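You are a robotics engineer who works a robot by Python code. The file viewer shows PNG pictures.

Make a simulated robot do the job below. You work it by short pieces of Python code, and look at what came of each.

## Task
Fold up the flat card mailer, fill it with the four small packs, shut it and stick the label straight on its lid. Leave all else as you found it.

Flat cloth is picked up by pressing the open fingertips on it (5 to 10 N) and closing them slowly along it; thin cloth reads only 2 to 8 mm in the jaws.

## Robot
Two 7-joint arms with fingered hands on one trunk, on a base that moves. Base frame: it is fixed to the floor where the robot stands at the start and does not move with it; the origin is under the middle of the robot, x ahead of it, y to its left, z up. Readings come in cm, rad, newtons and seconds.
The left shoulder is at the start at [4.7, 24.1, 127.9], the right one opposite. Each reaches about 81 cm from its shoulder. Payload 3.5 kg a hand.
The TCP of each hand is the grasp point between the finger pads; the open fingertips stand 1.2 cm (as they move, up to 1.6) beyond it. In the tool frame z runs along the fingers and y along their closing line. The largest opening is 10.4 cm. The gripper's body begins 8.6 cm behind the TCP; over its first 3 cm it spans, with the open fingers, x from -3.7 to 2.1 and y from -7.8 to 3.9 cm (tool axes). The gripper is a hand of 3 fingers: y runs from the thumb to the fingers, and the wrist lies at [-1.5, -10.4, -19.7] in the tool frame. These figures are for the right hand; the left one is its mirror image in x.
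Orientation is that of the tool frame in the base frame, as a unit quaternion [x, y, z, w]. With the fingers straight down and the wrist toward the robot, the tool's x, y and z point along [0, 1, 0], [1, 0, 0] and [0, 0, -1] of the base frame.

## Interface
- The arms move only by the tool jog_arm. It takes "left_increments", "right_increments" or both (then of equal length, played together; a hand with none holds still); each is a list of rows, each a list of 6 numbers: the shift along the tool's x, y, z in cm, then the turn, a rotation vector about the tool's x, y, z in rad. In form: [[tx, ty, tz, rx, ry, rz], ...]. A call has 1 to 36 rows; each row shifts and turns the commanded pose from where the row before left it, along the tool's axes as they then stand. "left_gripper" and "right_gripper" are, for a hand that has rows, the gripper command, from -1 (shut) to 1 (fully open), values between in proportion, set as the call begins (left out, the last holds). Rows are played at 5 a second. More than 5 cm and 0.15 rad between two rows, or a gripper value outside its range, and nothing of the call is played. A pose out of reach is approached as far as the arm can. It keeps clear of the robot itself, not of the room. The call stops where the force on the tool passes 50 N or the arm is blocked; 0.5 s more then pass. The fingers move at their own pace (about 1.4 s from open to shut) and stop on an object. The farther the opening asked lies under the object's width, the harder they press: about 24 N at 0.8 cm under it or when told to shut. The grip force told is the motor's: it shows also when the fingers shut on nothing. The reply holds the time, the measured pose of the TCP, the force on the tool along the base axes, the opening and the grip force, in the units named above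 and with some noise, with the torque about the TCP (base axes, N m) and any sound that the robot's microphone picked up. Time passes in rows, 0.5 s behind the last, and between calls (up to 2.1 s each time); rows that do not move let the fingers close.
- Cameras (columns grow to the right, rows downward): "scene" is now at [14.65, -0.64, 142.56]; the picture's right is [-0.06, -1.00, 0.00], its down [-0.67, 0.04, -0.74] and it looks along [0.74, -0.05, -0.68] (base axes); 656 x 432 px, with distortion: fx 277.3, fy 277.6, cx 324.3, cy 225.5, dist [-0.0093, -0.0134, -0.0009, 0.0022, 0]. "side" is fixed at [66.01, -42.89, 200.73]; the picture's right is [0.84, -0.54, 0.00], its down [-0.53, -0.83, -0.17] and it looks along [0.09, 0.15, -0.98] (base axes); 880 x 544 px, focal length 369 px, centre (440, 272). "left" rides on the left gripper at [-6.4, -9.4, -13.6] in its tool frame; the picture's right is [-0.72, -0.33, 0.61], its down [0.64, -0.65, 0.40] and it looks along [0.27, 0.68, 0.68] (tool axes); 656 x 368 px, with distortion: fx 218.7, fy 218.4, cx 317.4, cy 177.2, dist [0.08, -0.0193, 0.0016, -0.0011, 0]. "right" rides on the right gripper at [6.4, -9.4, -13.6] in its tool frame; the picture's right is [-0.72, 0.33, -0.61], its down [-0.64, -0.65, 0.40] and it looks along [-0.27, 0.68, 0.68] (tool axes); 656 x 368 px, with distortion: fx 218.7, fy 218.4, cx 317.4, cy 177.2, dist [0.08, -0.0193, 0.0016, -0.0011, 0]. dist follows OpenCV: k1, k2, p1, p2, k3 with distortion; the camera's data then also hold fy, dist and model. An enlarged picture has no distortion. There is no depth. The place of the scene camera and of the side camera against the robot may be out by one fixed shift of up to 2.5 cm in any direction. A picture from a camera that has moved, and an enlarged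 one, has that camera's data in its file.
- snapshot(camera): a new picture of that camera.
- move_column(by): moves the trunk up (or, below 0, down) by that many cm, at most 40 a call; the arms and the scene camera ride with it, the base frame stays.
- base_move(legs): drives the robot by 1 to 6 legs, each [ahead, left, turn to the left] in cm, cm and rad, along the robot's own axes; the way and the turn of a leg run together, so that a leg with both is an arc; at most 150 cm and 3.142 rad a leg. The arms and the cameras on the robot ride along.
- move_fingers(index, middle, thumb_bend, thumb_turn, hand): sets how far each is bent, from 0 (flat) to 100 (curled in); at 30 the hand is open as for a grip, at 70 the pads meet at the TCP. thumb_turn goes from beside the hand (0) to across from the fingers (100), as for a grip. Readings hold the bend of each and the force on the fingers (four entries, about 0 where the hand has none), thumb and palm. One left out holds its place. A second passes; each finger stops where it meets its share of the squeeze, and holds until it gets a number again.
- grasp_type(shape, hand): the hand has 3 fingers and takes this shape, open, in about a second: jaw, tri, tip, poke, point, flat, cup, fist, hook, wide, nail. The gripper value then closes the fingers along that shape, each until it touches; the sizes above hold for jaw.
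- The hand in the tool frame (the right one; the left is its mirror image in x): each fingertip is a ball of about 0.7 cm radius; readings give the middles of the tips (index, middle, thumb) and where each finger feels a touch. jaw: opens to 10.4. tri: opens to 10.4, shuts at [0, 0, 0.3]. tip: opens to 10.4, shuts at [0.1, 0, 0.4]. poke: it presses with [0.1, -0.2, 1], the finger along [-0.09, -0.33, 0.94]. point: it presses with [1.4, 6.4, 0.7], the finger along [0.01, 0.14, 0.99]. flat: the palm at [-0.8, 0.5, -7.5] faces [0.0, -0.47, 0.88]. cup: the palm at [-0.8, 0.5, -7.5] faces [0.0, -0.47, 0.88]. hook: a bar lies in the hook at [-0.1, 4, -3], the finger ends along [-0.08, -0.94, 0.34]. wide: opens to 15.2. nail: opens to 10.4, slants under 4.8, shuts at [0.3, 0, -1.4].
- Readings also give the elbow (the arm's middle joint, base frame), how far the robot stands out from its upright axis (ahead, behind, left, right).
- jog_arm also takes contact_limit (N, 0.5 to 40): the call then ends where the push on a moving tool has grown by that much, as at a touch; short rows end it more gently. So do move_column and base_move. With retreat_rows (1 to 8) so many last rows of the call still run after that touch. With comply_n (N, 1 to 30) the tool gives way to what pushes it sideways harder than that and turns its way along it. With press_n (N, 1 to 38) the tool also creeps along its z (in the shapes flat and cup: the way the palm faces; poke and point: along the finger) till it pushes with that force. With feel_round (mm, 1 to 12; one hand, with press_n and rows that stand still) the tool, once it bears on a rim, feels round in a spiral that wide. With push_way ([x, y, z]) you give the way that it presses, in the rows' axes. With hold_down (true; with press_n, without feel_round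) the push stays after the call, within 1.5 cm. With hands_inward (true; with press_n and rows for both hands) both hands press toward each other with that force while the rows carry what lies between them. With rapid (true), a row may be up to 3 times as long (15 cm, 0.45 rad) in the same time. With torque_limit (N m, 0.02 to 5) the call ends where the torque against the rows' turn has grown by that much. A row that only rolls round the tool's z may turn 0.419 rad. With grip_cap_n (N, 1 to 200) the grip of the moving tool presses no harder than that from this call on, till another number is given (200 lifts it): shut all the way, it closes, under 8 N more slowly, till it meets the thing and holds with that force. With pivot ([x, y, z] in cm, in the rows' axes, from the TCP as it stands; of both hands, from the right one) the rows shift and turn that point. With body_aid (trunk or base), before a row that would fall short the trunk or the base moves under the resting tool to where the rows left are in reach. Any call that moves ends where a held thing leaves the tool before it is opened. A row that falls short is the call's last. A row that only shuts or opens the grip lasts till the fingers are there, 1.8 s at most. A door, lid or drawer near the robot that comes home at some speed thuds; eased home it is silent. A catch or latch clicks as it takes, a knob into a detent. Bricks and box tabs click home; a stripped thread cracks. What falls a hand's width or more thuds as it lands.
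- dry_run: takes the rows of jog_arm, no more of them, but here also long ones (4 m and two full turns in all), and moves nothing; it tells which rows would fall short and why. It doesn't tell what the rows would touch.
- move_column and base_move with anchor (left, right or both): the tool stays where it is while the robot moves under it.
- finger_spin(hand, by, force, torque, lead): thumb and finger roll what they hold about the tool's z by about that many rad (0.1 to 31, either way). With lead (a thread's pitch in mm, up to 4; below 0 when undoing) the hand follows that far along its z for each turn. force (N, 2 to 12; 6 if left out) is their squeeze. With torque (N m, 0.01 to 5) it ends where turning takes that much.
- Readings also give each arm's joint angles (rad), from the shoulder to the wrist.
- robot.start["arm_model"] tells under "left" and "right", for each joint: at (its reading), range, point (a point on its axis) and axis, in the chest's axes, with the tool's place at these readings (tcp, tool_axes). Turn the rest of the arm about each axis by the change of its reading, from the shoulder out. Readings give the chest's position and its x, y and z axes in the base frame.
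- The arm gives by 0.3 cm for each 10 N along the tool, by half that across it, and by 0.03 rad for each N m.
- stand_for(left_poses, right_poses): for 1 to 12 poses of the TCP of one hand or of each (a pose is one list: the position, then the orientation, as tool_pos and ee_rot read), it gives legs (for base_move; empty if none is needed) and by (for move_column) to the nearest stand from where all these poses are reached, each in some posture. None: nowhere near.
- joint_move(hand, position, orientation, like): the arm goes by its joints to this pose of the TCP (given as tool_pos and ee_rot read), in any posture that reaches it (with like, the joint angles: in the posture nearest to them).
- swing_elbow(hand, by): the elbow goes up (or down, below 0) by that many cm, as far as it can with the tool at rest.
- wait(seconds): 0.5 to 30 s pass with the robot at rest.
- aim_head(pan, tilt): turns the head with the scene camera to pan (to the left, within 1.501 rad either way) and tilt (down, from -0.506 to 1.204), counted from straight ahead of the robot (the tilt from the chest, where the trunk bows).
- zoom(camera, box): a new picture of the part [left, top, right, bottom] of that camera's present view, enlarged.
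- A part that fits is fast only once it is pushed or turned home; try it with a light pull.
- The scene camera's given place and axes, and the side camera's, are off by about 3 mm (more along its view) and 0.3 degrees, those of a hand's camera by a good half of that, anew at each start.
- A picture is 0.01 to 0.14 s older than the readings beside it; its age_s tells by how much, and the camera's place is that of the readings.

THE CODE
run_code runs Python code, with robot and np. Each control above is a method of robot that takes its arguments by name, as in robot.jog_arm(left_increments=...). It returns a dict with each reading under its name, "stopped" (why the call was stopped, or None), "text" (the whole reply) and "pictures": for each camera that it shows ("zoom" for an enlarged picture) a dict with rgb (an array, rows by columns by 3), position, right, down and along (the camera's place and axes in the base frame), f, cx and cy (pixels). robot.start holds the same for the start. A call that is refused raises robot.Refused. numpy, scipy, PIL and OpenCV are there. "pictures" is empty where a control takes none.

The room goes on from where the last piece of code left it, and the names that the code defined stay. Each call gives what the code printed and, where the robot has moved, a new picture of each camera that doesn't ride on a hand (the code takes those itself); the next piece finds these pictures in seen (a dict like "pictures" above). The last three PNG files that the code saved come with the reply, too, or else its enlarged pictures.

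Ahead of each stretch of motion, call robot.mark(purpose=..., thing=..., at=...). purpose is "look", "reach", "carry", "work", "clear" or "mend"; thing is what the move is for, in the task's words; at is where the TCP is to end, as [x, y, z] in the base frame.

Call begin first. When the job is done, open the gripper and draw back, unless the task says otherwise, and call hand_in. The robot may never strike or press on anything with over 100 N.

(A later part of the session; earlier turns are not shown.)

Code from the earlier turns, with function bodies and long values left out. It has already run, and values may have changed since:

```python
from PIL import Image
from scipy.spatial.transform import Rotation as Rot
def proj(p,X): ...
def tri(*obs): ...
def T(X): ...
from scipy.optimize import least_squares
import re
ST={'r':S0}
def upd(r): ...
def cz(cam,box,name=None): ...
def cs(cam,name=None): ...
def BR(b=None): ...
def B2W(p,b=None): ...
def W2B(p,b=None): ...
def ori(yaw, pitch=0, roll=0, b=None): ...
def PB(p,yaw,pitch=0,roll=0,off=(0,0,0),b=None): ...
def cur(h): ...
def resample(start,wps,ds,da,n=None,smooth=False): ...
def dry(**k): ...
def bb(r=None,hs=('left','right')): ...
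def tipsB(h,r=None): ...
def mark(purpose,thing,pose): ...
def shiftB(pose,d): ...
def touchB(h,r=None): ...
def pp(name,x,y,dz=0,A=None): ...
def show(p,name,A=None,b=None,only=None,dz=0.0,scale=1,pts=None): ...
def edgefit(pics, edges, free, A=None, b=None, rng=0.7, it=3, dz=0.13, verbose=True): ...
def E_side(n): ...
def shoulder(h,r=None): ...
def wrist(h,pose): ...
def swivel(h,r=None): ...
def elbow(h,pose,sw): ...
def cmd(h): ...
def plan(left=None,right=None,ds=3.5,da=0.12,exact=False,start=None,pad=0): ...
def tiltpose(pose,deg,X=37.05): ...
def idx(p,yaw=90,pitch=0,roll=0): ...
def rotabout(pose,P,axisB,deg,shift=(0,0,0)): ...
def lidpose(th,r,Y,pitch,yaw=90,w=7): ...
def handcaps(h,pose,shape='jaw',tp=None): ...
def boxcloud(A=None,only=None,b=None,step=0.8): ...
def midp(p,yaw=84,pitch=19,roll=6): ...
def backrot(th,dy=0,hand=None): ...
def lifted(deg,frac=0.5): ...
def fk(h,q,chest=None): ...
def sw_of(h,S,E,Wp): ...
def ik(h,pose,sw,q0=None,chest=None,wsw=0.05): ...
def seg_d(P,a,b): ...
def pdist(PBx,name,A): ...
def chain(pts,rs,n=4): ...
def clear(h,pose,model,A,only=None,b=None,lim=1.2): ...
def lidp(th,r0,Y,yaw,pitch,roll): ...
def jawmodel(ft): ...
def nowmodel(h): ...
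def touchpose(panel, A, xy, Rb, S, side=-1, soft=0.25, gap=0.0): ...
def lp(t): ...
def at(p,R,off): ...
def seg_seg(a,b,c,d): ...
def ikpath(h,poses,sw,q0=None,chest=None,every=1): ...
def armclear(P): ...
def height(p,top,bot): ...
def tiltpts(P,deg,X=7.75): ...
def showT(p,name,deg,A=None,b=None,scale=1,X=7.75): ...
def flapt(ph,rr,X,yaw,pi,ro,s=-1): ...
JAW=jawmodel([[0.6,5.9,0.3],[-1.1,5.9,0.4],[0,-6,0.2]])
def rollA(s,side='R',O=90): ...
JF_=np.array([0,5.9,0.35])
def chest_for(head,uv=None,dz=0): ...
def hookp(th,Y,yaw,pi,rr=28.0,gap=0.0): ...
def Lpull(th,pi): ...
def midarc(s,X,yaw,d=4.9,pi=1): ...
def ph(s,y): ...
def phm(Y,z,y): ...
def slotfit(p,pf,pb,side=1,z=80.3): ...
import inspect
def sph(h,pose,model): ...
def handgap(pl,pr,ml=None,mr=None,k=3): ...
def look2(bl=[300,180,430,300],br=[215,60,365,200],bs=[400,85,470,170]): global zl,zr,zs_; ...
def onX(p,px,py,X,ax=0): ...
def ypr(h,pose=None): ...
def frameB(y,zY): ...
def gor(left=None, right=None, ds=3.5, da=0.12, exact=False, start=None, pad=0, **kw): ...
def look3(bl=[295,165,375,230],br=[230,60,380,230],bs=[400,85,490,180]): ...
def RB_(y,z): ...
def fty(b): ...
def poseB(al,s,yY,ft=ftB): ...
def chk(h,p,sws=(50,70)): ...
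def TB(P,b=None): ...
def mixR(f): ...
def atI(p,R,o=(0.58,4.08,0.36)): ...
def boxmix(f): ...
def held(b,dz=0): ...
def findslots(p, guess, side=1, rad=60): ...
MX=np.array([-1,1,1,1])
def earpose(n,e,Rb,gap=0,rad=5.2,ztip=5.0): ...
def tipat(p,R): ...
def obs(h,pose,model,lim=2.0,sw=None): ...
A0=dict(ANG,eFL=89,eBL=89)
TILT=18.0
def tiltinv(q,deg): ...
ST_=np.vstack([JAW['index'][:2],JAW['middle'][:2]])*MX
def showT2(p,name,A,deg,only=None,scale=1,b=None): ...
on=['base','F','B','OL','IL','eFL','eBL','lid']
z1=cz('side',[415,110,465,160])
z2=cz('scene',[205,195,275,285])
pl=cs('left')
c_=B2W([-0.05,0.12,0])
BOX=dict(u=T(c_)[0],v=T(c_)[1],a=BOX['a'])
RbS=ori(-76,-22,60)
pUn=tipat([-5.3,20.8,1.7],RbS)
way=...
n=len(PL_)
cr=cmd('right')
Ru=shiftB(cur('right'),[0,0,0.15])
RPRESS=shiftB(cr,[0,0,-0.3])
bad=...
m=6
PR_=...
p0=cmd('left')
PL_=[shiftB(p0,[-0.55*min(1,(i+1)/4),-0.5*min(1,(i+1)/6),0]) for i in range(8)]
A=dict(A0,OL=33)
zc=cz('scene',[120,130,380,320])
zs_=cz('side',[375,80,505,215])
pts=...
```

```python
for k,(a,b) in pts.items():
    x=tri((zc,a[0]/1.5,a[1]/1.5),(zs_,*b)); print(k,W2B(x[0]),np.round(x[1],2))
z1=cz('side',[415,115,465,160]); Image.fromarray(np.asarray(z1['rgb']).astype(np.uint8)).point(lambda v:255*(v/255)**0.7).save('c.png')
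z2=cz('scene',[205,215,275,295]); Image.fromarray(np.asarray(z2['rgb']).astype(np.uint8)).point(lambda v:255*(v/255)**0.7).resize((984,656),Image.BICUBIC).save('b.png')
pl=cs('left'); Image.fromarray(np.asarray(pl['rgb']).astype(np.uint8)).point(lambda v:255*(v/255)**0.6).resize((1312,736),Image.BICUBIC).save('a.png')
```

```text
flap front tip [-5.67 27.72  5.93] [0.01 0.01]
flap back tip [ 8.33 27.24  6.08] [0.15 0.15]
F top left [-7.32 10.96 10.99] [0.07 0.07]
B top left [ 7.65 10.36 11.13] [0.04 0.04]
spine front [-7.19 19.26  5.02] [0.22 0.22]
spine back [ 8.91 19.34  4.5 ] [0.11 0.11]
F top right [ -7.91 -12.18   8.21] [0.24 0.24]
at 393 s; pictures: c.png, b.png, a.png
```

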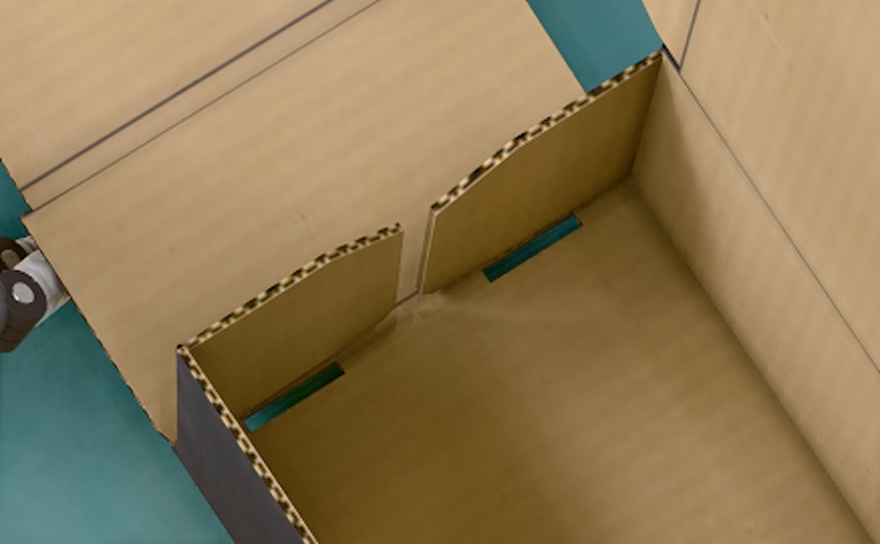

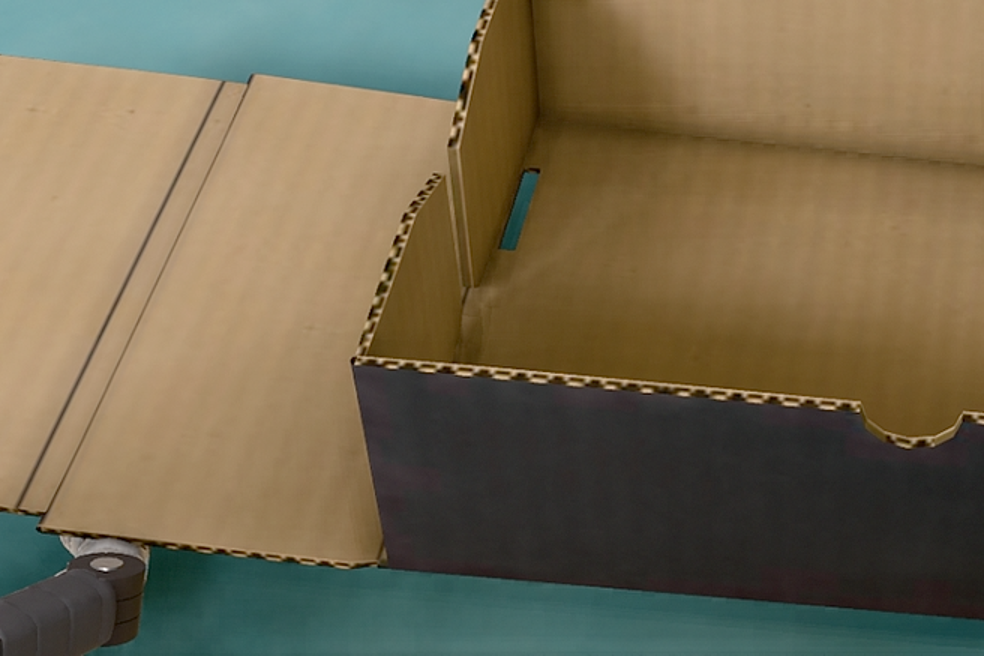

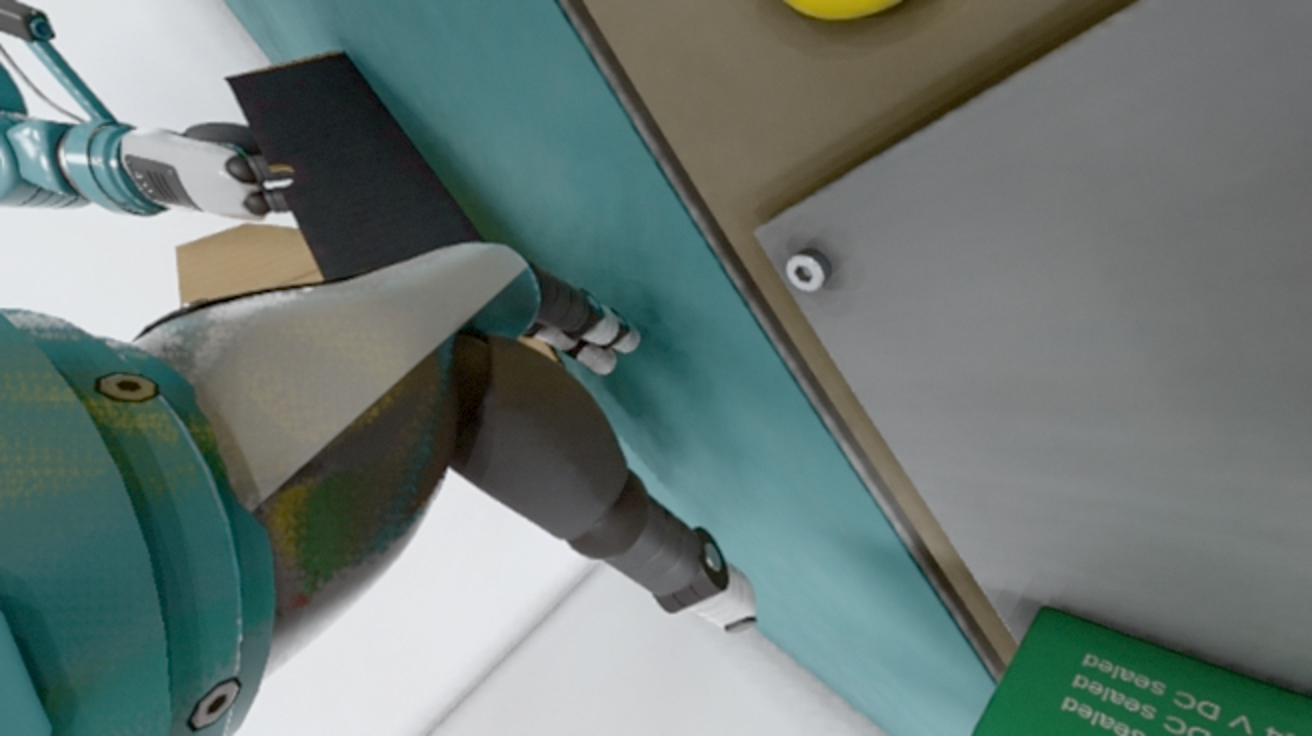

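```python
r=upd(robot.wait(seconds=1.5))
for h in ('left','right'):
    print(h,BR().inv().apply(r[h+'_mean force']).round(2),'torque',BR().inv().apply(r[h+'_torque']).round(3),r[h+'_finger forces'],touchB(h))
print(tipsB('right'))
```

```text
left [-0.44  0.12 -0.79] torque [ 0.06 -0.01 -0.04] [0.0, 0.9, 0.0, 0.1, 0.1, 0.1] [None, array([-6.76, 18.42,  4.28]), None]
right [-0.27 -2.89 22.98] torque [ 0.03  0.06 -0.06] [19.8, 8.4, 0.1, 0.1, 28.0, 0.0] [array([ -1.54, -11.03,   2.52]), array([ -0.04, -11.21,   3.  ]), array([ -0.98, -12.02,   2.68])]
[[ -1.53 -10.7    2.52]
 [ -0.09 -10.69   3.09]
 [ -1.1  -12.48   2.61]]
at 394 s; pictures: scene, side
```

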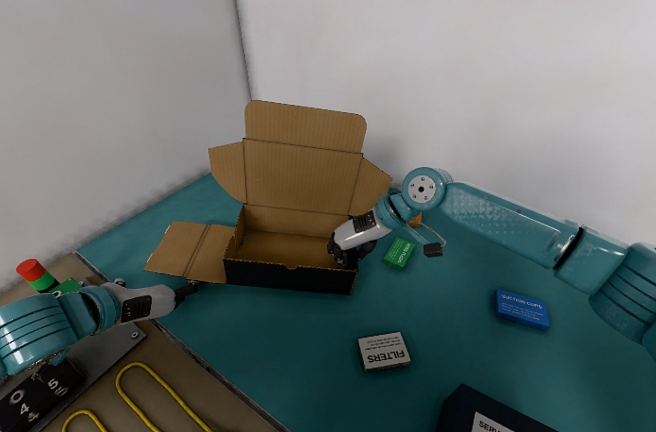

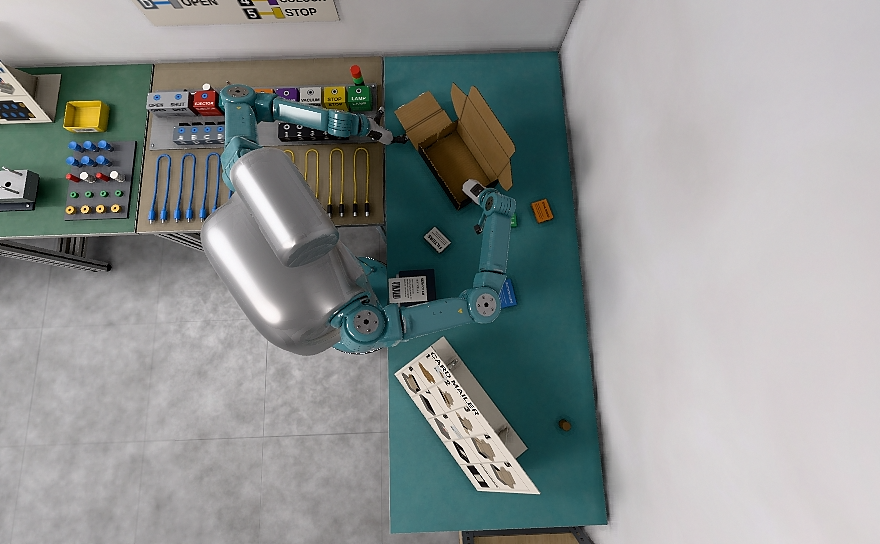

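```python
p1=shiftB(cmd('right'),[0,1.0,-0.4])
mark('work','mailer',shiftB(cur('right'),[0,0.4,0]))
r=gor(right=[p1],ds=0.3); print(tipsB('left'),touchB('left'),tipsB('right'))
A=dict(A0,OL=33)
zc=cz('scene',[120,130,380,320]); show(zc,'a.png',A,only=on,scale=1.5)
zs_=cz('side',[375,80,505,215]); show(zs_,'c.png',A,only=on)
```

```text
t 395.4 stopped: None
  >> right joints allow a turn about the tool's z of: [3.316, -1.047]
  L B [-7.33 25.51  4.13] F [-0.85  0.95 -1.9 ] w 9.85 g 0.1 ff [0.0, 1.1, 0.0, 0.1, 0.0, 0.0] elbT [ 22.1   67.36 101.87]
  R B [ -1.03 -10.93   2.83] F [ -1.89 -10.61  28.5 ] w 0.45 g 23.8 ff [17.6, 6.4, 0.1, 0.0, 32.0, 0.0] elbT [ 89.36   9.54 102.88]
[[-6.1  20.45  1.24]
 [-5.06 20.1   2.66]
 [-8.6  30.96  6.32]] [None, array([-6.54, 18.53,  4.04]), None] [[ -1.43 -10.36   2.41]
 [ -0.08 -10.3    2.97]
 [ -1.01 -12.19   2.47]]
at 395 s; pictures: scene, side, a.png, c.png
```

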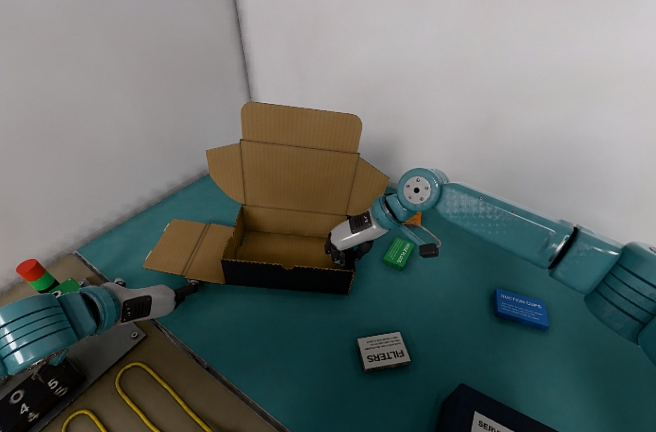

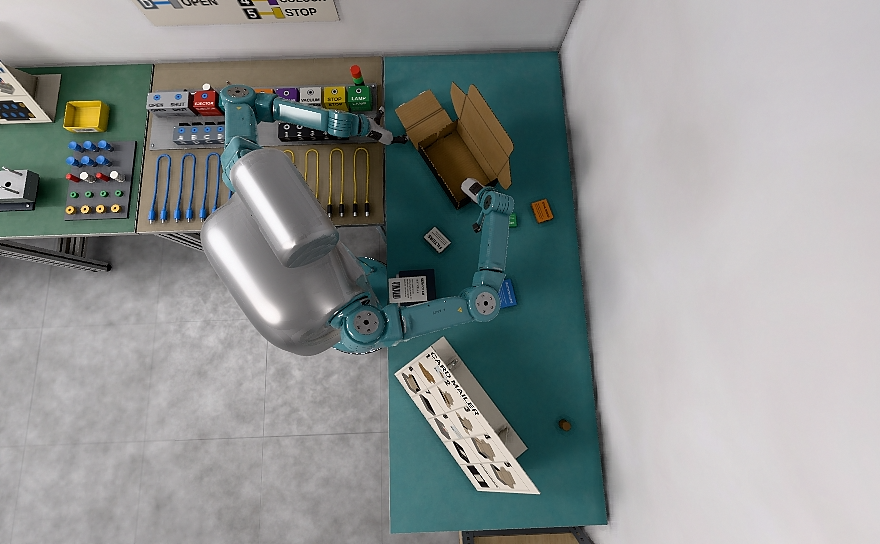

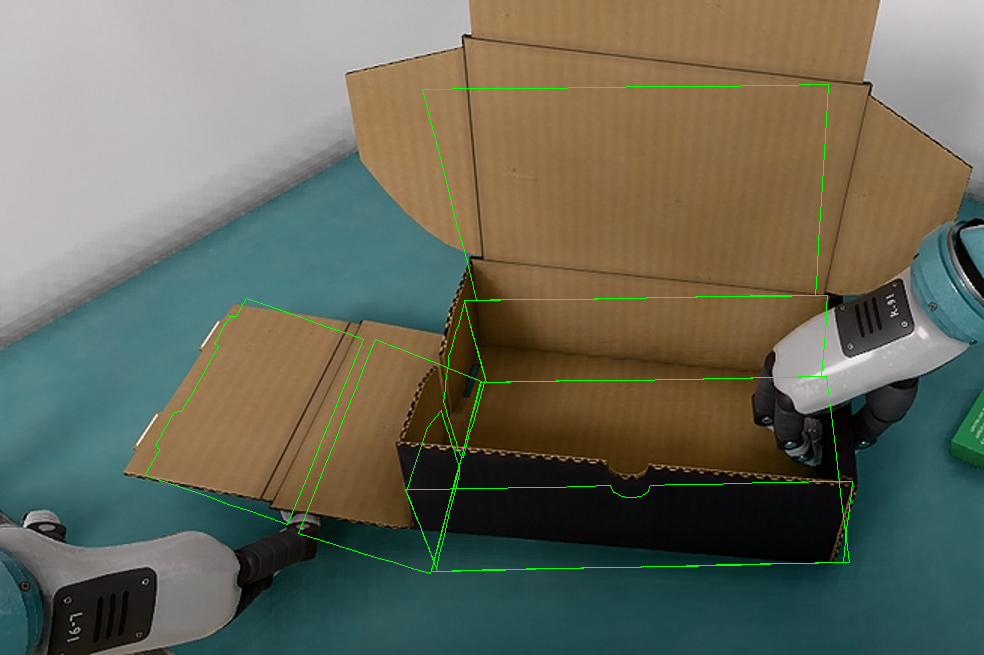

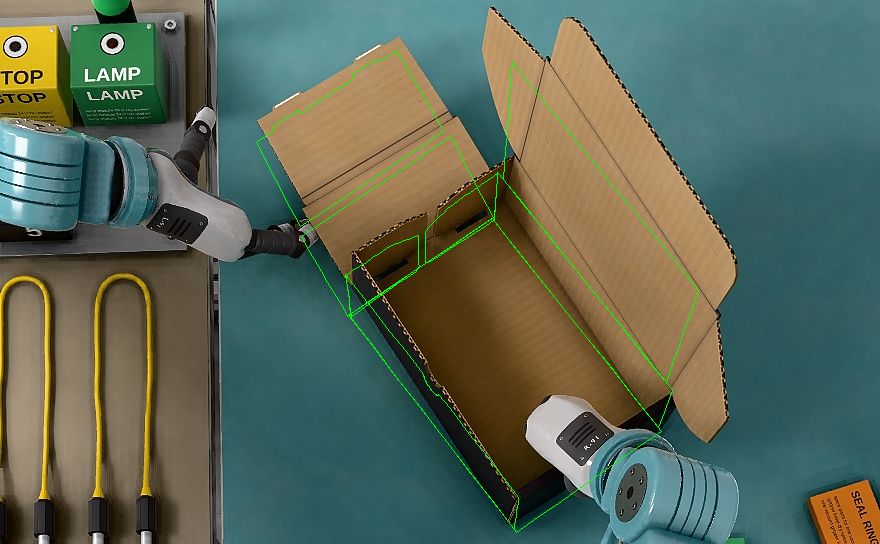

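```python
p0=cmd('right'); pv=np.array([-0.8,-11.3,2.6])+W2B(p0[0])-W2B(cur('right')[0])
p1=rotabout(p0,pv,[1,0,0],-25,shift=(0,-0.55,0.25))
Mn=nowmodel('right'); pm=rotabout(cur('right'),[-0.8,-11.3,2.6],[1,0,0],-25,shift=(0,-0.4,0))
print(clear('right',pm,Mn,A0,only=['OR','SR','IR','wR','lid','F'],lim=1.0))
ikpath('right',[p1],swivel('right'))
mark('work','mailer',pm)
r=gor(right=[p1],da=0.075,ds=1); print(tipsB('left'),touchB('left'),tipsB('right'),touchB('right'),BR().inv().apply(r['right_torque']))
A=dict(A0,OL=33)
zc=cz('scene',[120,130,380,320]); show(zc,'a.png',A,only=on,scale=1.5)
zs_=cz('side',[375,80,505,215]); show(zs_,'c.png',A,only=on)
```

```text
index0/OR:0.30i index0/IR:-0.38o middle0/OR:0.60i middle0/IR:-0.08o thumb0/OR:-0.44o thumb5/SR:-0.38o thumb5/IR:0.12i
0 q [ 1.43  0.27 -1.34  1.22  1.26 -1.29 -0.82] err 0.0 sw 73 elbT [ 87.  16. 104.] wrT [ 90.  44. 103.] board/disp (11.6, 18.7)
t 397.1 stopped: None
  >> right joints allow a turn about the tool's z of: [2.967, -0.698]
  L B [-7.4  25.53  4.24] F [-2.49  0.24 -2.8 ] w 9.84 g 0.1 ff [0.1, 2.7, 0.0, 0.1, 0.0, 0.0] elbT [ 21.71  67.62 101.93]
  R B [ -0.91 -10.69   2.56] F [ 1.76  2.81 24.8 ] w 0.7 g 23.9 ff [32.6, 12.2, 0.1, 0.0, 42.6, 0.0] elbT [ 88.18  16.39 106.51]
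[[-6.2  20.47  1.34]
 [-5.22 20.25  2.62]
 [-8.63 30.99  6.45]] [None, array([-6.37, 18.37,  3.9 ]), None] [[ -1.39 -10.29   2.18]
 [  0.04 -10.03   2.45]
 [ -0.92 -12.02   2.67]] [array([ -1.44, -10.7 ,   1.95]), array([  0.  , -10.6 ,   1.91]), array([ -1.53, -11.44,   6.01])] [1.48 0.09 0.17]
at 397 s; pictures: scene, side, a.png, c.png
```

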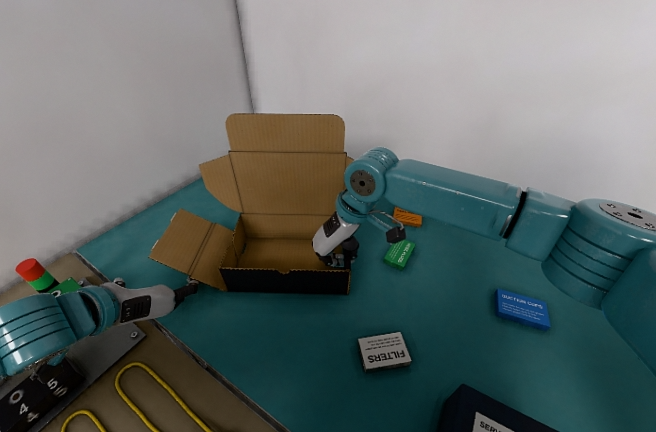

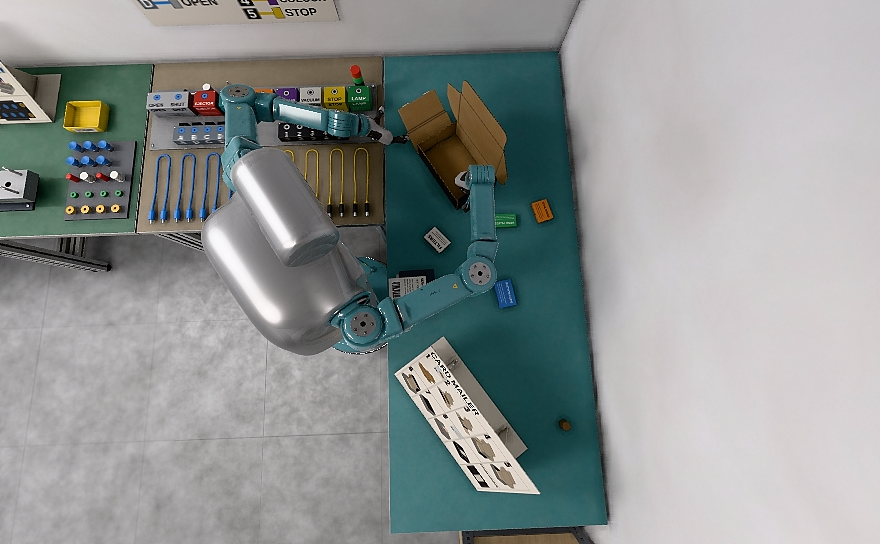

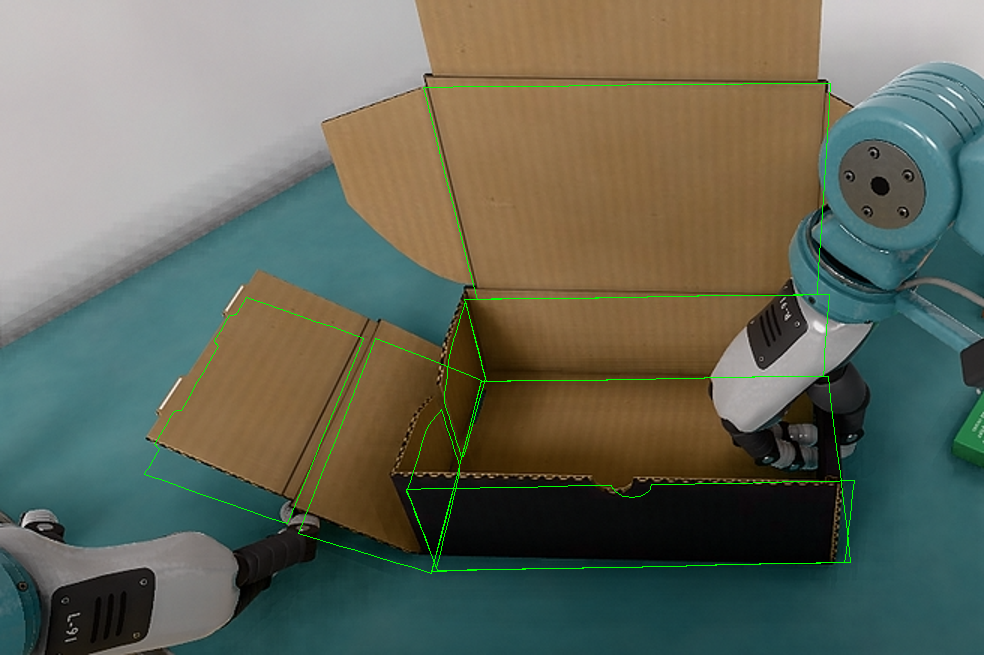

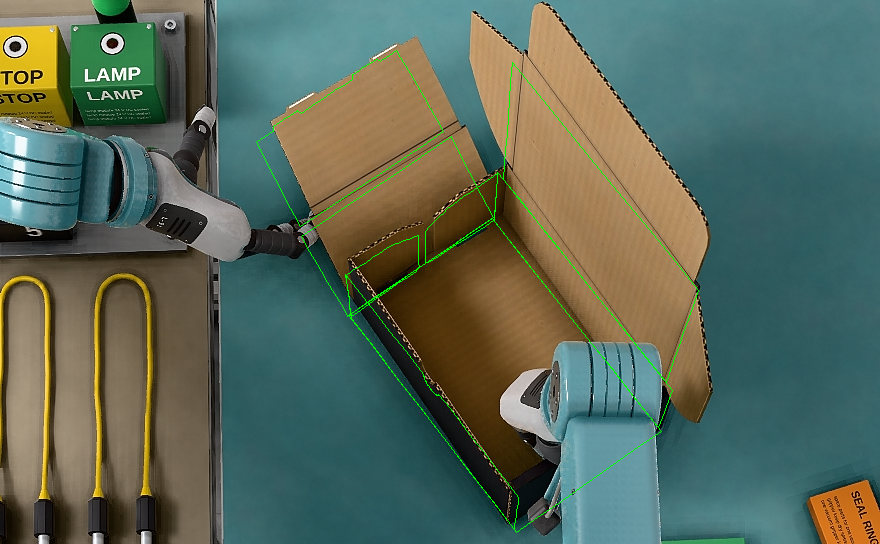

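```python
def fitbox(obsl,A,x0=None,extra=()):
    # obsl: (picture, panel, x, y, px, py); fits u,v,a, roll and the angles named in extra
    b0=BOX
    def f(x):
        b=dict(u=x[0],v=x[1],a=x[2]); A_=dict(A,**{k:x[4+i] for i,k in enumerate(extra)}); o=[]
        for p,n,xx,yy,px,py in obsl:
            P=pp(n,xx,yy,0,A_); P=Rot.from_euler('x',x[3]).apply(P-[0,-12.25,0])+[0,-12.25,0]
            X=B2W(P,b); o+=list((proj(p,X[None])[0]-[px,py])/p['f']*np.linalg.norm(X-p['position']))
        return np.array(o)
    s=least_squares(f,[b0['u'],b0['v'],b0['a'],0]+[A[k] for k in extra]); print('res',np.abs(s.fun).max().round(2),'u,v,a,roll',s.x[:2].round(2),np.degrees(s.x[2:4]).round(2),dict(zip(extra,s.x[4:].round(1))))
    return dict(u=s.x[0],v=s.x[1],a=s.x[2])
O=[(zc,'F',-15.15,11.75,393/1.5,474/1.5),(zc,'B',15.15,11.75,467/1.5,287/1.5),(zc,'OR',-7.8,-19.6,840/1.5,481/1.5),(zc,'OR',-7.8,-12.1,834/1.5,561/1.5),(zc,'IL',-7.1,27.6,147/1.5,438/1.5),(zc,'IL',7.1,27.6,259/1.5,269/1.5),
   (zs_,'F',-15.15,11.75,349,261),(zs_,'B',15.15,11.75,502,169),(zs_,'IL',-7.1,27.6,273,121),(zs_,'IL',7.1,27.6,415,38),(zs_,'OR',-7.8,-12.1,510,524)]
BOX=fitbox(O,dict(A0,OL=35),extra=('OL','SL'))
print(tipsB('left'))
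```

```text
res 0.44 u,v,a,roll [85.18 57.56] [33.49 -0.28] {'OL': np.float64(38.2), 'SL': np.float64(-0.0)}
[[ -7.61  19.59   1.34]
 [ -6.62  19.41   2.62]
 [-10.5   29.98   6.45]]
at 397 s; pictures: none, as the robot has not moved
```

```python
stages=[(47,0,0,0.3,-5.3,(-78,-13,59)),(60,1,1,1.4,-5.0,(-80,2,54)),(73,3,3,2.6,-4.6,(-83,17,44)),(84,5,4,3.6,-3.9,(-86,28,32)),(90,12,10,4.2,-3.0,(-88,35,20)),(90,24,20,4.3,-2.3,(-89,39,11)),(90,35,30,4.3,-2.0,(-90,40,6))]
PRaise=[]
for O_,s_,i_,d,X,o_ in stages:
    A=dict(A0,OL=O_,SL=s_,IL=i_); S=np.vstack([JAW['index'][:3],JAW['middle'][:3]])*MX if O_<70 else ST_
    q=touchpose('IL',A,(X,20.28+d),ori(*o_),S); PRaise.append(q)
    print(O_,s_+i_,W2B(q[0]+q[1].apply(JF_)),'thumb',W2B(q[0]+q[1].apply([0,-6,0.2])),clear('left',q,JAW,A,only=['OL','SL','IL','eFL','F','wL'],lim=0.5),'|',obs('left',q,JAW,2.5,65))
dry(left=PRaise,ds=1.3,da=0.085)
```

```text
47 0 [-4.17 19.79  3.72] thumb [-6.7  31.09  6.47] middle3/OL:-0.06o middle3/SL:-0.68o middle3/IL:-0.82o | 
60 2 [-3.93 18.32  5.82] thumb [-6.12 30.01  5.49] middle4/IL:-0.89i | body15/black:2.1
73 6 [-4.23 15.82  9.78] thumb [-5.73 27.14  6.4 ] index0/IL:0.03o middle4/IL:-0.91o | 
84 9 [-3.46 13.75 11.95] thumb [-4.28 24.29  6.47] index0/IL:0.00o | 
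90 22 [-2.63 11.32 12.6 ] thumb [-3.02 21.14  5.89] index0/IL:-0.00o middle0/IL:0.46o | 
90 44 [-2.15  9.52 12.01] thumb [-2.34 18.85  4.63] index0/IL:0.00o middle0/IL:0.25o | 
90 65 [-2.11  8.17 10.82] thumb [-2.13 17.39  3.28] index0/IL:0.00o middle0/IL:0.08o | 
21 rows: every row is in reach
left fingertips at the last pose, as now bent (base frame): [[100.1, 10.5, 90.9], [101.7, 10.5, 90.9], [100.5, 19.7, 83.4]]
at 397 s; pictures: scene, side
```

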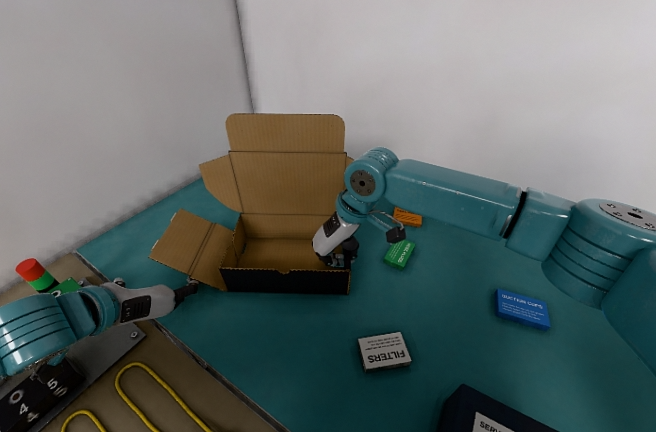

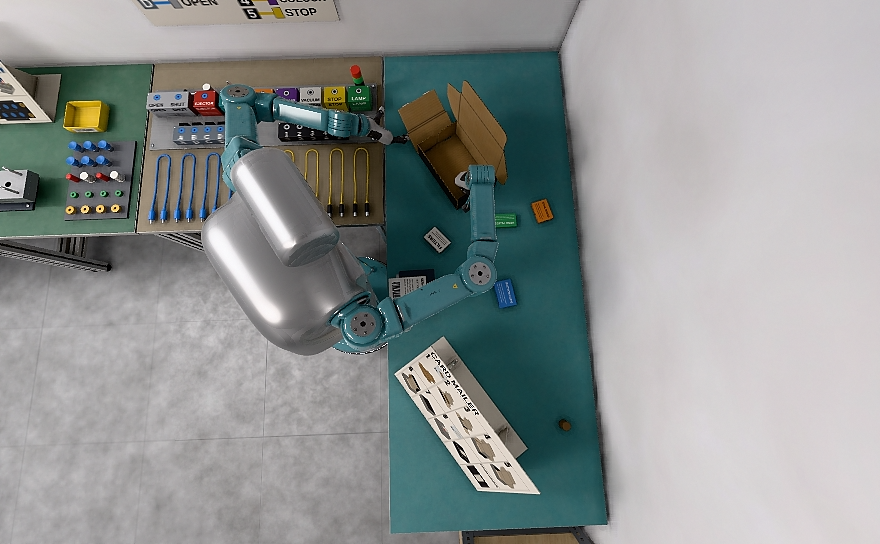

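```python
stages=[(47,0,0,0.3,-6.0,(-78,-13,59)),(60,1,1,1.4,-5.4,(-80,2,53)),(73,3,3,2.6,-4.8,(-83,17,42)),(84,5,4,3.6,-4.3,(-86,28,29)),(90,12,10,4.2,-4.0,(-88,35,17)),(90,24,20,4.3,-4.0,(-89,39,8)),(90,35,30,4.3,-4.0,(-90,40,3))]
PRaise=[]
for O_,s_,i_,d,X,o_ in stages:
    A=dict(A0,OL=O_,SL=s_,IL=i_); S=np.vstack([JAW['index'][:3],JAW['middle'][:3]])*MX if O_<70 else ST_
    q=touchpose('IL',A,(X,20.28+d),ori(*o_),S); q=shiftB(q,[X-W2B(q[0]+q[1].apply(JF_))[0],0,0]); PRaise.append(q)
    print(O_,s_+i_,W2B(q[0]+q[1].apply(JF_)),clear('left',q,JAW,A,only=['OL','SL','IL','eFL','F','wL'],lim=0.4),'|',obs('left',q,JAW,2.5,65))
ok=dry(left=PRaise,ds=1.3,da=0.09)
assert 'every row' in ok
mark('work','mailer left wall',PRaise[-1])
r=gor(left=PRaise,ds=1.3,da=0.09); print(tipsB('left'),touchB('left'))
zc=cz('scene',[140,130,380,320]); show(zc,'a.png',A,only=on,scale=1.5)
zs_=cz('side',[375,80,505,215]); show(zs_,'c.png',A,only=on)
pl=cs('left'); show(pl,'b.png',A,only=on,scale=2)
```

```text
47 0 [-6.   19.79  3.72] middle3/OL:-0.03o middle3/SL:-0.35o middle3/IL:-0.40o | 
60 2 [-5.4  18.31  5.8 ] middle3/IL:-0.71o | body15/black:2.2
73 6 [-4.8  15.82  9.77] index0/IL:0.03o middle4/IL:-0.89o | 
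84 9 [-4.3  13.74 11.92] index0/IL:-0.00o | 
90 22 [-4.   11.31 12.58] index0/IL:-0.00o middle0/IL:0.39o | 
90 44 [-4.    9.49 11.98] index0/IL:0.00o middle0/IL:0.16o | 
90 65 [-4.    8.17 10.8 ] index0/IL:0.01o middle0/IL:0.00o | 
19 rows: every row is in reach
left fingertips at the last pose, as now bent (base frame): [[98.2, 10.4, 90.9], [99.8, 10.4, 90.9], [98.6, 19.6, 83.3]]
t 401.5 stopped: None
  >> left joints allow a turn about the tool's z of: [0.175, -1.222]
  L B [-3.98 13.02  7.57] F [-0.67  2.21  1.9 ] w 9.73 g 0.1 ff [0.2, 2.1, 0.1, 0.0, 0.1, 0.0] elbT [ 42.07  66.85 100.49]
  R B [ -1.13 -11.17   2.56] F [ 1.13  2.49 24.5 ] w 0.7 g 23.4 ff [31.6, 10.5, 0.0, 0.0, 40.5, 0.0] elbT [ 88.18  16.39 106.51]
[[-4.48  8.5  11.12]
 [-2.86  8.47 11.1 ]
 [-4.03 17.47  3.53]] [None, array([-3.13,  7.54, 10.75]), None]
at 402 s; pictures: scene, side, a.png, c.png, b.png
```

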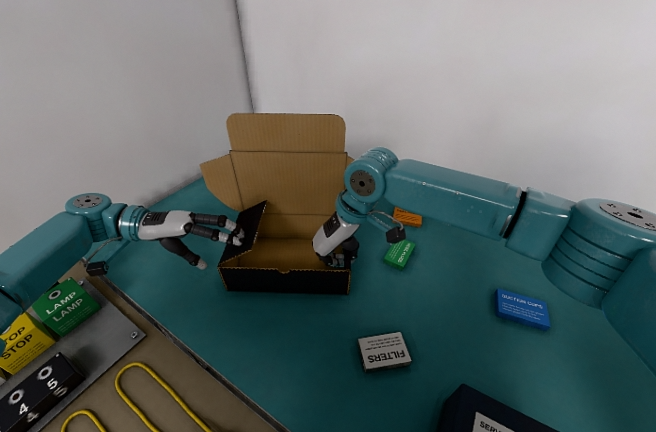

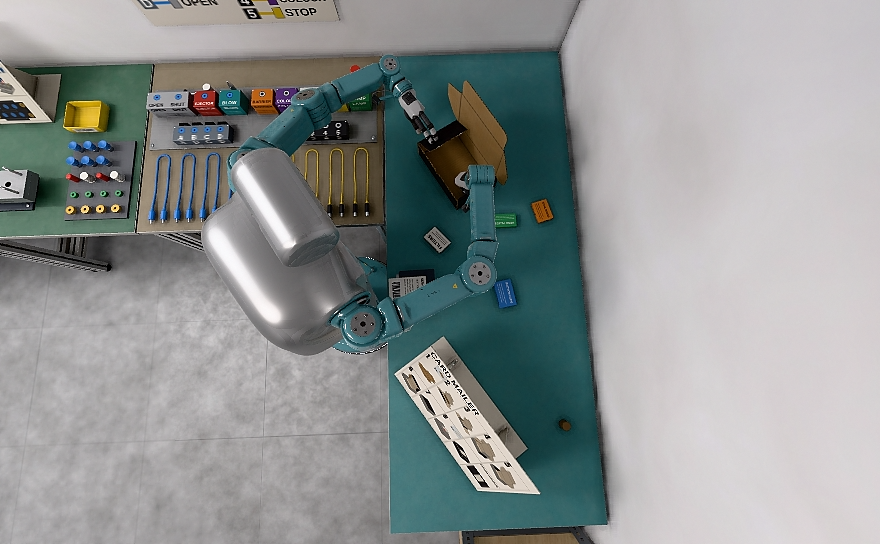

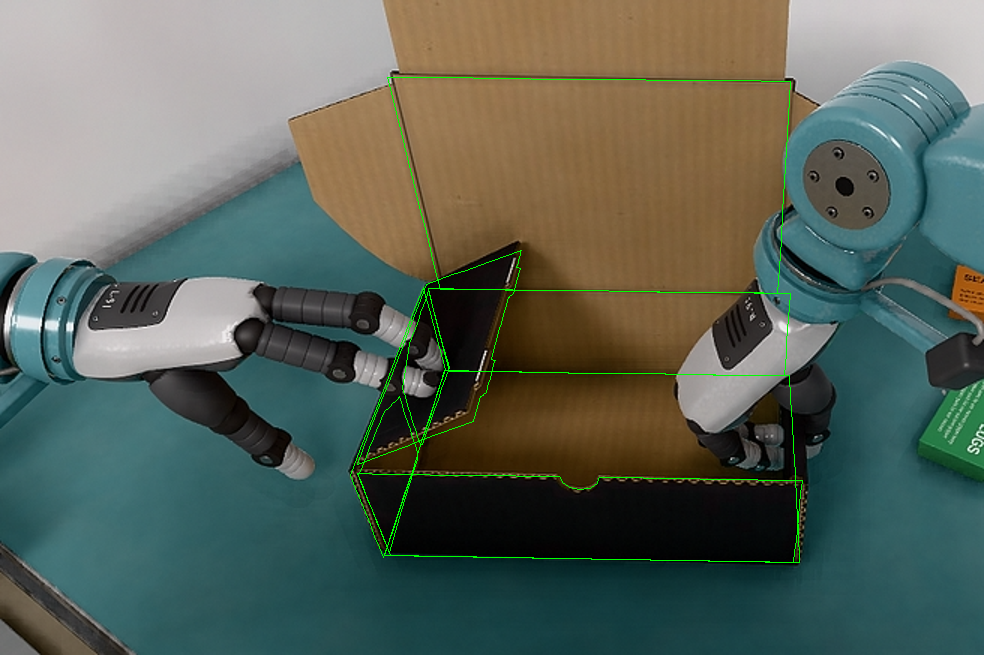

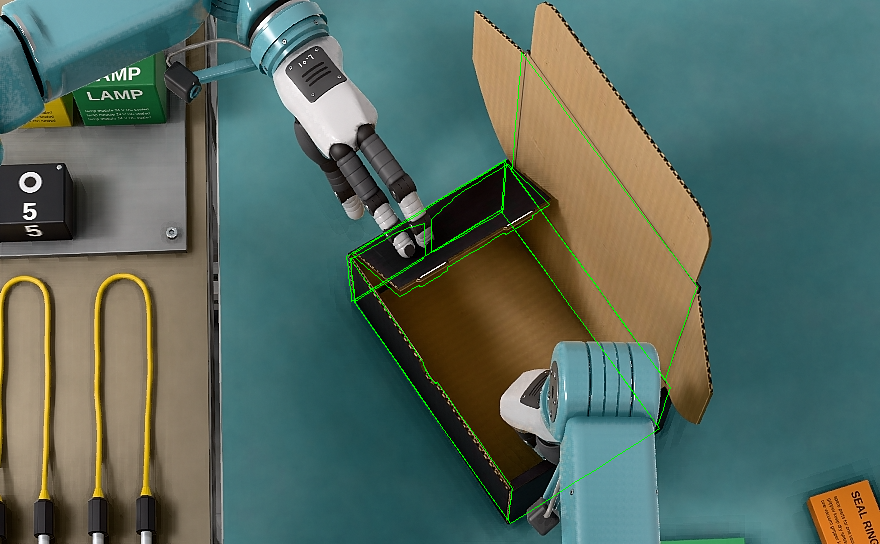

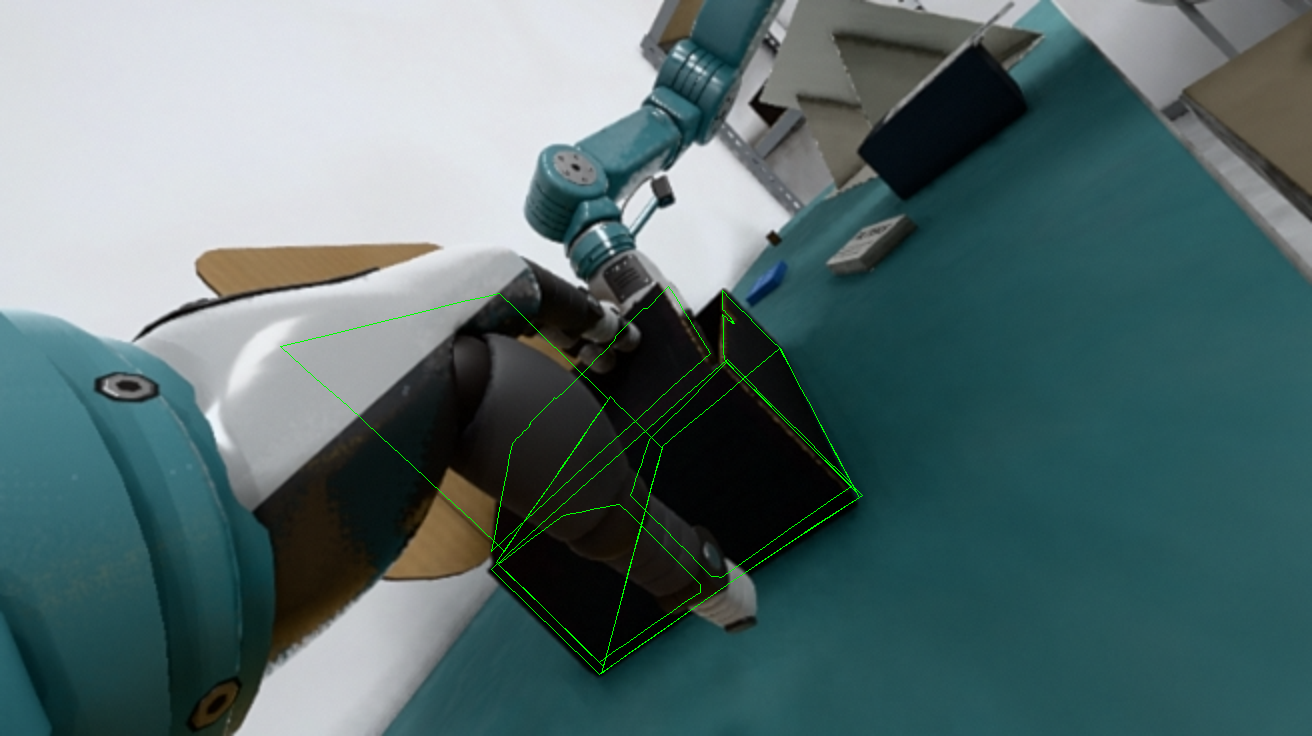

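```python
mark('work','mailer left wall',cur('left'))
r=upd(robot.move_fingers(thumb_bend=70,hand='left')); bb(r,hs=('left',)); print(r['left_fingertips'],r['left_bend'],tipsB('left'),touchB('left'))
zl=cz('left',[300,120,450,270]); Image.fromarray(np.asarray(zl['rgb']).astype(np.uint8)).point(lambda v:255*(v/255)**0.5).save('a.png')
zc=cz('scene',[205,195,285,300]); show(zc,'b.png',dict(A0,OL=90,SL=33,IL=27),only=['OL','SL','IL','F'],scale=1.5)
```

```text
t 403.3 stopped: None
  L B [-3.94 13.06  7.55] F [-1.08  1.71  2.3 ] w 5.45 g 1.0 ff [0.1, 1.9, 0.1, 0.0, 0.1, 0.0] elbT [ 42.07  66.85 100.49]
[[-0.64, 5.87, 0.25], [1.1, 6.05, 0.39], [-0.59, -1.15, 0.42]] [30.0, 30.0, 70.0, 98.0] [[-4.55  8.42 11.17]
 [-2.8   8.27 11.25]
 [-4.51 13.63  6.46]] [None, array([-3.12,  7.59, 10.78]), None]
at 403 s; pictures: scene, side, a.png, b.png
```

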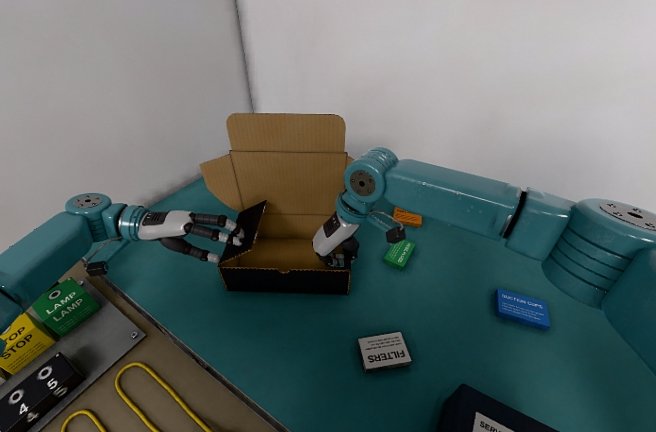

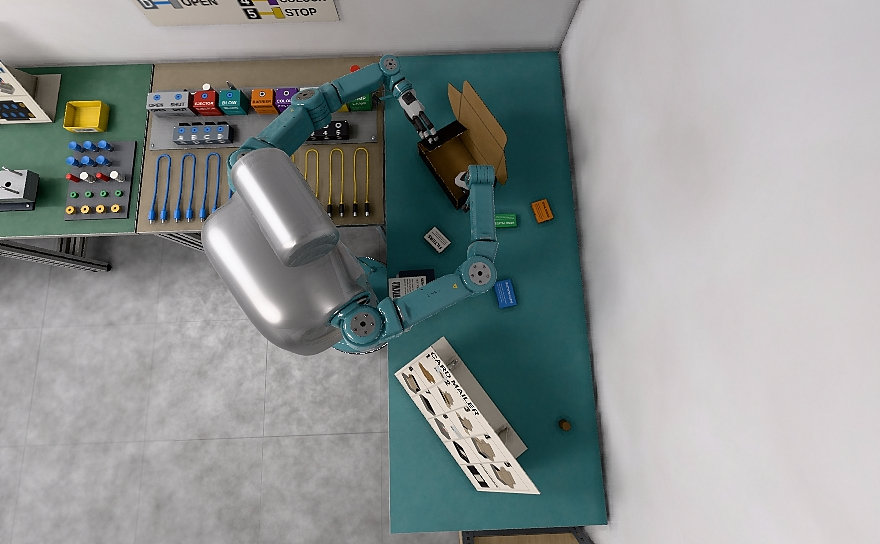

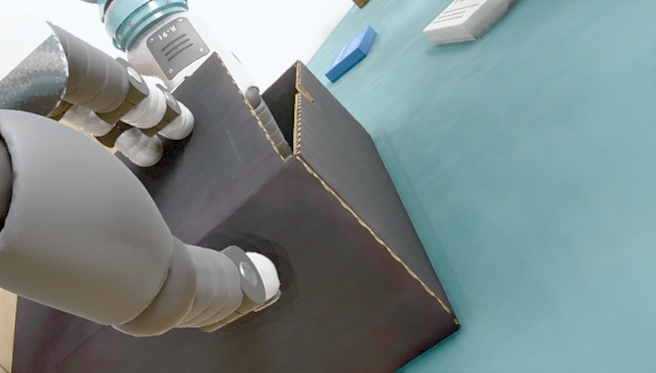

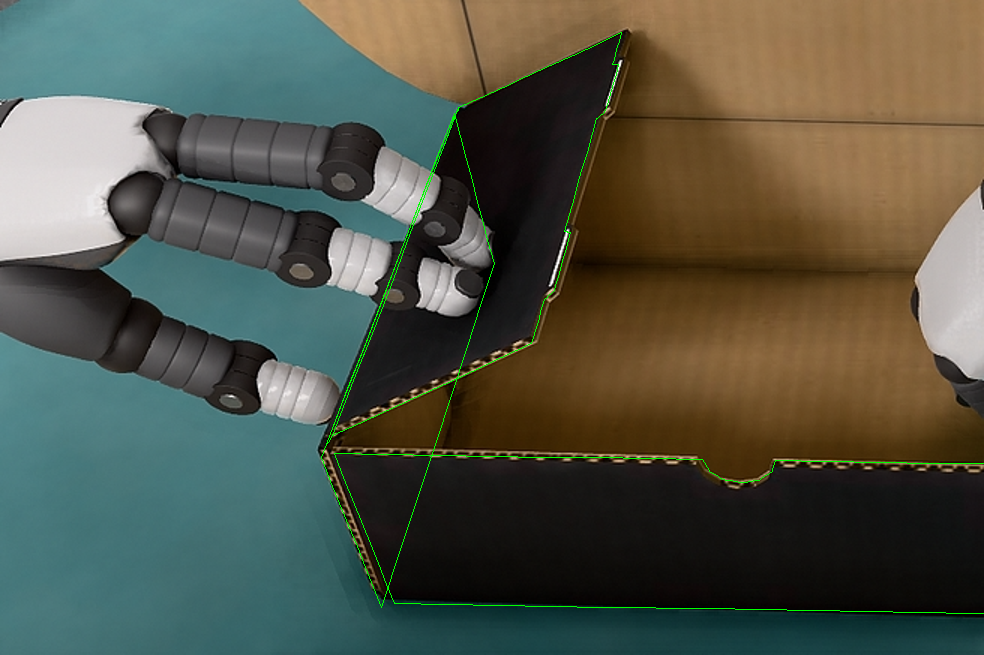

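```python
ft=np.array(ST['r']['left_fingertips']); TH_=np.array([-0.5,-1.1,0.4]); ml=jawmodel([[0.6,5.9,0.3],[-1.1,5.95,0.4],[0.5,-1.1,0.4]])
st2=[(39,13.15,6.1,3),(32,13.05,5.7,2),(22,13.03,5.5,1),(12,13.03,5.25,0),(5,13.03,5.0,0),(0,13.03,4.85,0)]
PRoll=[PB([-4.4,Y,z],-90,pit,ro,off=TH_) for pit,Y,z,ro in st2]
def settle(q):
    for s in np.arange(50,185,1.0):
        A=dict(A0,OL=90,SL=min(90,0.53*s),IL=s-min(90,0.53*s)); P=W2B(q[0]+q[1].apply(ST_[:,:3])); d,sg=pdist(P,'IL',A)
        if ((d-ST_[:,3]>=0)&(sg<0)).all(): return s,A
for q in PRoll:
    s,A=settle(q); print(s,W2B(q[0]+q[1].apply(JF_)),clear('left',q,ml,A,only=['OL','SL','IL','F','wL'],lim=0.8),obs('left',q,ml,2.0),handgap(q,cur('right'),ml,None,1))
ok=dry(left=PRoll,ds=1.0,da=0.08); assert 'every row' in ok
mark('work','mailer left inner wall',PRoll[-1])
r=gor(left=PRoll,ds=1.0,da=0.08,contact_limit=10); print(tipsB('left'),touchB('left'),r['left_fingertips'])
zl=cz('left',[300,120,450,270]); Image.fromarray(np.asarray(zl['rgb']).astype(np.uint8)).point(lambda v:255*(v/255)**0.5).save('a.png')
zc=cz('scene',[205,195,285,300]); show(zc,'b.png',A,only=['OL','SL','IL','F'],scale=1.5)
```

```text
70.0 [-3.9   7.76 10.56] index0/IL:0.04o middle0/IL:0.05o thumb0/OL:0.15o  Lmiddle0/Rmiddle8:11.54
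85.0 [-3.9   7.15  9.47] index0/IL:0.11o middle0/IL:0.09o thumb0/OL:0.05o  Lmiddle0/Rmiddle8:10.81
99.0 [-3.9   6.56  8.18] index0/IL:0.07o middle0/IL:0.03o thumb0/OL:0.03o  Lmiddle0/Rmiddle8:10.19
113.0 [-3.9   6.19  6.75] index0/IL:0.12o middle0/IL:0.07o thumb0/OL:0.03o  Lmiddle2/Rmiddle8:9.75
122.0 [-3.9   6.06  5.66] index0/IL:0.12o middle0/IL:0.07o thumb0/OL:0.03o  Lmiddle4/Rmiddle8:9.09
128.0 [-3.9   6.03  4.9 ] index0/IL:0.16o middle0/IL:0.11o thumb0/OL:0.03o  Lmiddle4/Rmiddle8:8.57
10 rows: every row is in reach
left fingertips at the last pose, as now bent (base frame): [[98.2, 8.3, 85.0], [99.9, 8.1, 84.9], [98.1, 15.2, 84.9]]
t 405.6 stopped: None
  >> left joints allow a turn about the tool's z of: [0.698, -4.014]
  L B [-3.92 12.25  5.58] F [-1.46  3.82  5.1 ] w 5.16 g 4.1 ff [0.5, 2.0, 0.0, 0.0, 4.1, 0.2] elbT [ 43.65  68.51 106.81]
  R B [ -1.14 -11.18   2.56] F [ 2.82  2.07 24.  ] w 0.7 g 23.4 ff [31.2, 10.5, 0.0, 0.0, 40.5, 0.1] elbT [ 88.18  16.39 106.51]
[[-4.64  6.35  5.23]
 [-2.83  6.42  5.16]
 [-4.23 13.06  5.55]] [array([-4.46,  6.75,  4.76]), array([-2.8 ,  6.67,  4.62]), array([-4.2 , 12.5 ,  5.43])] [[-0.71, 5.9, 0.34], [1.1, 5.83, 0.41], [-0.31, -0.81, 0.03]]
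at 406 s; pictures: scene, side, a.png, b.png
```

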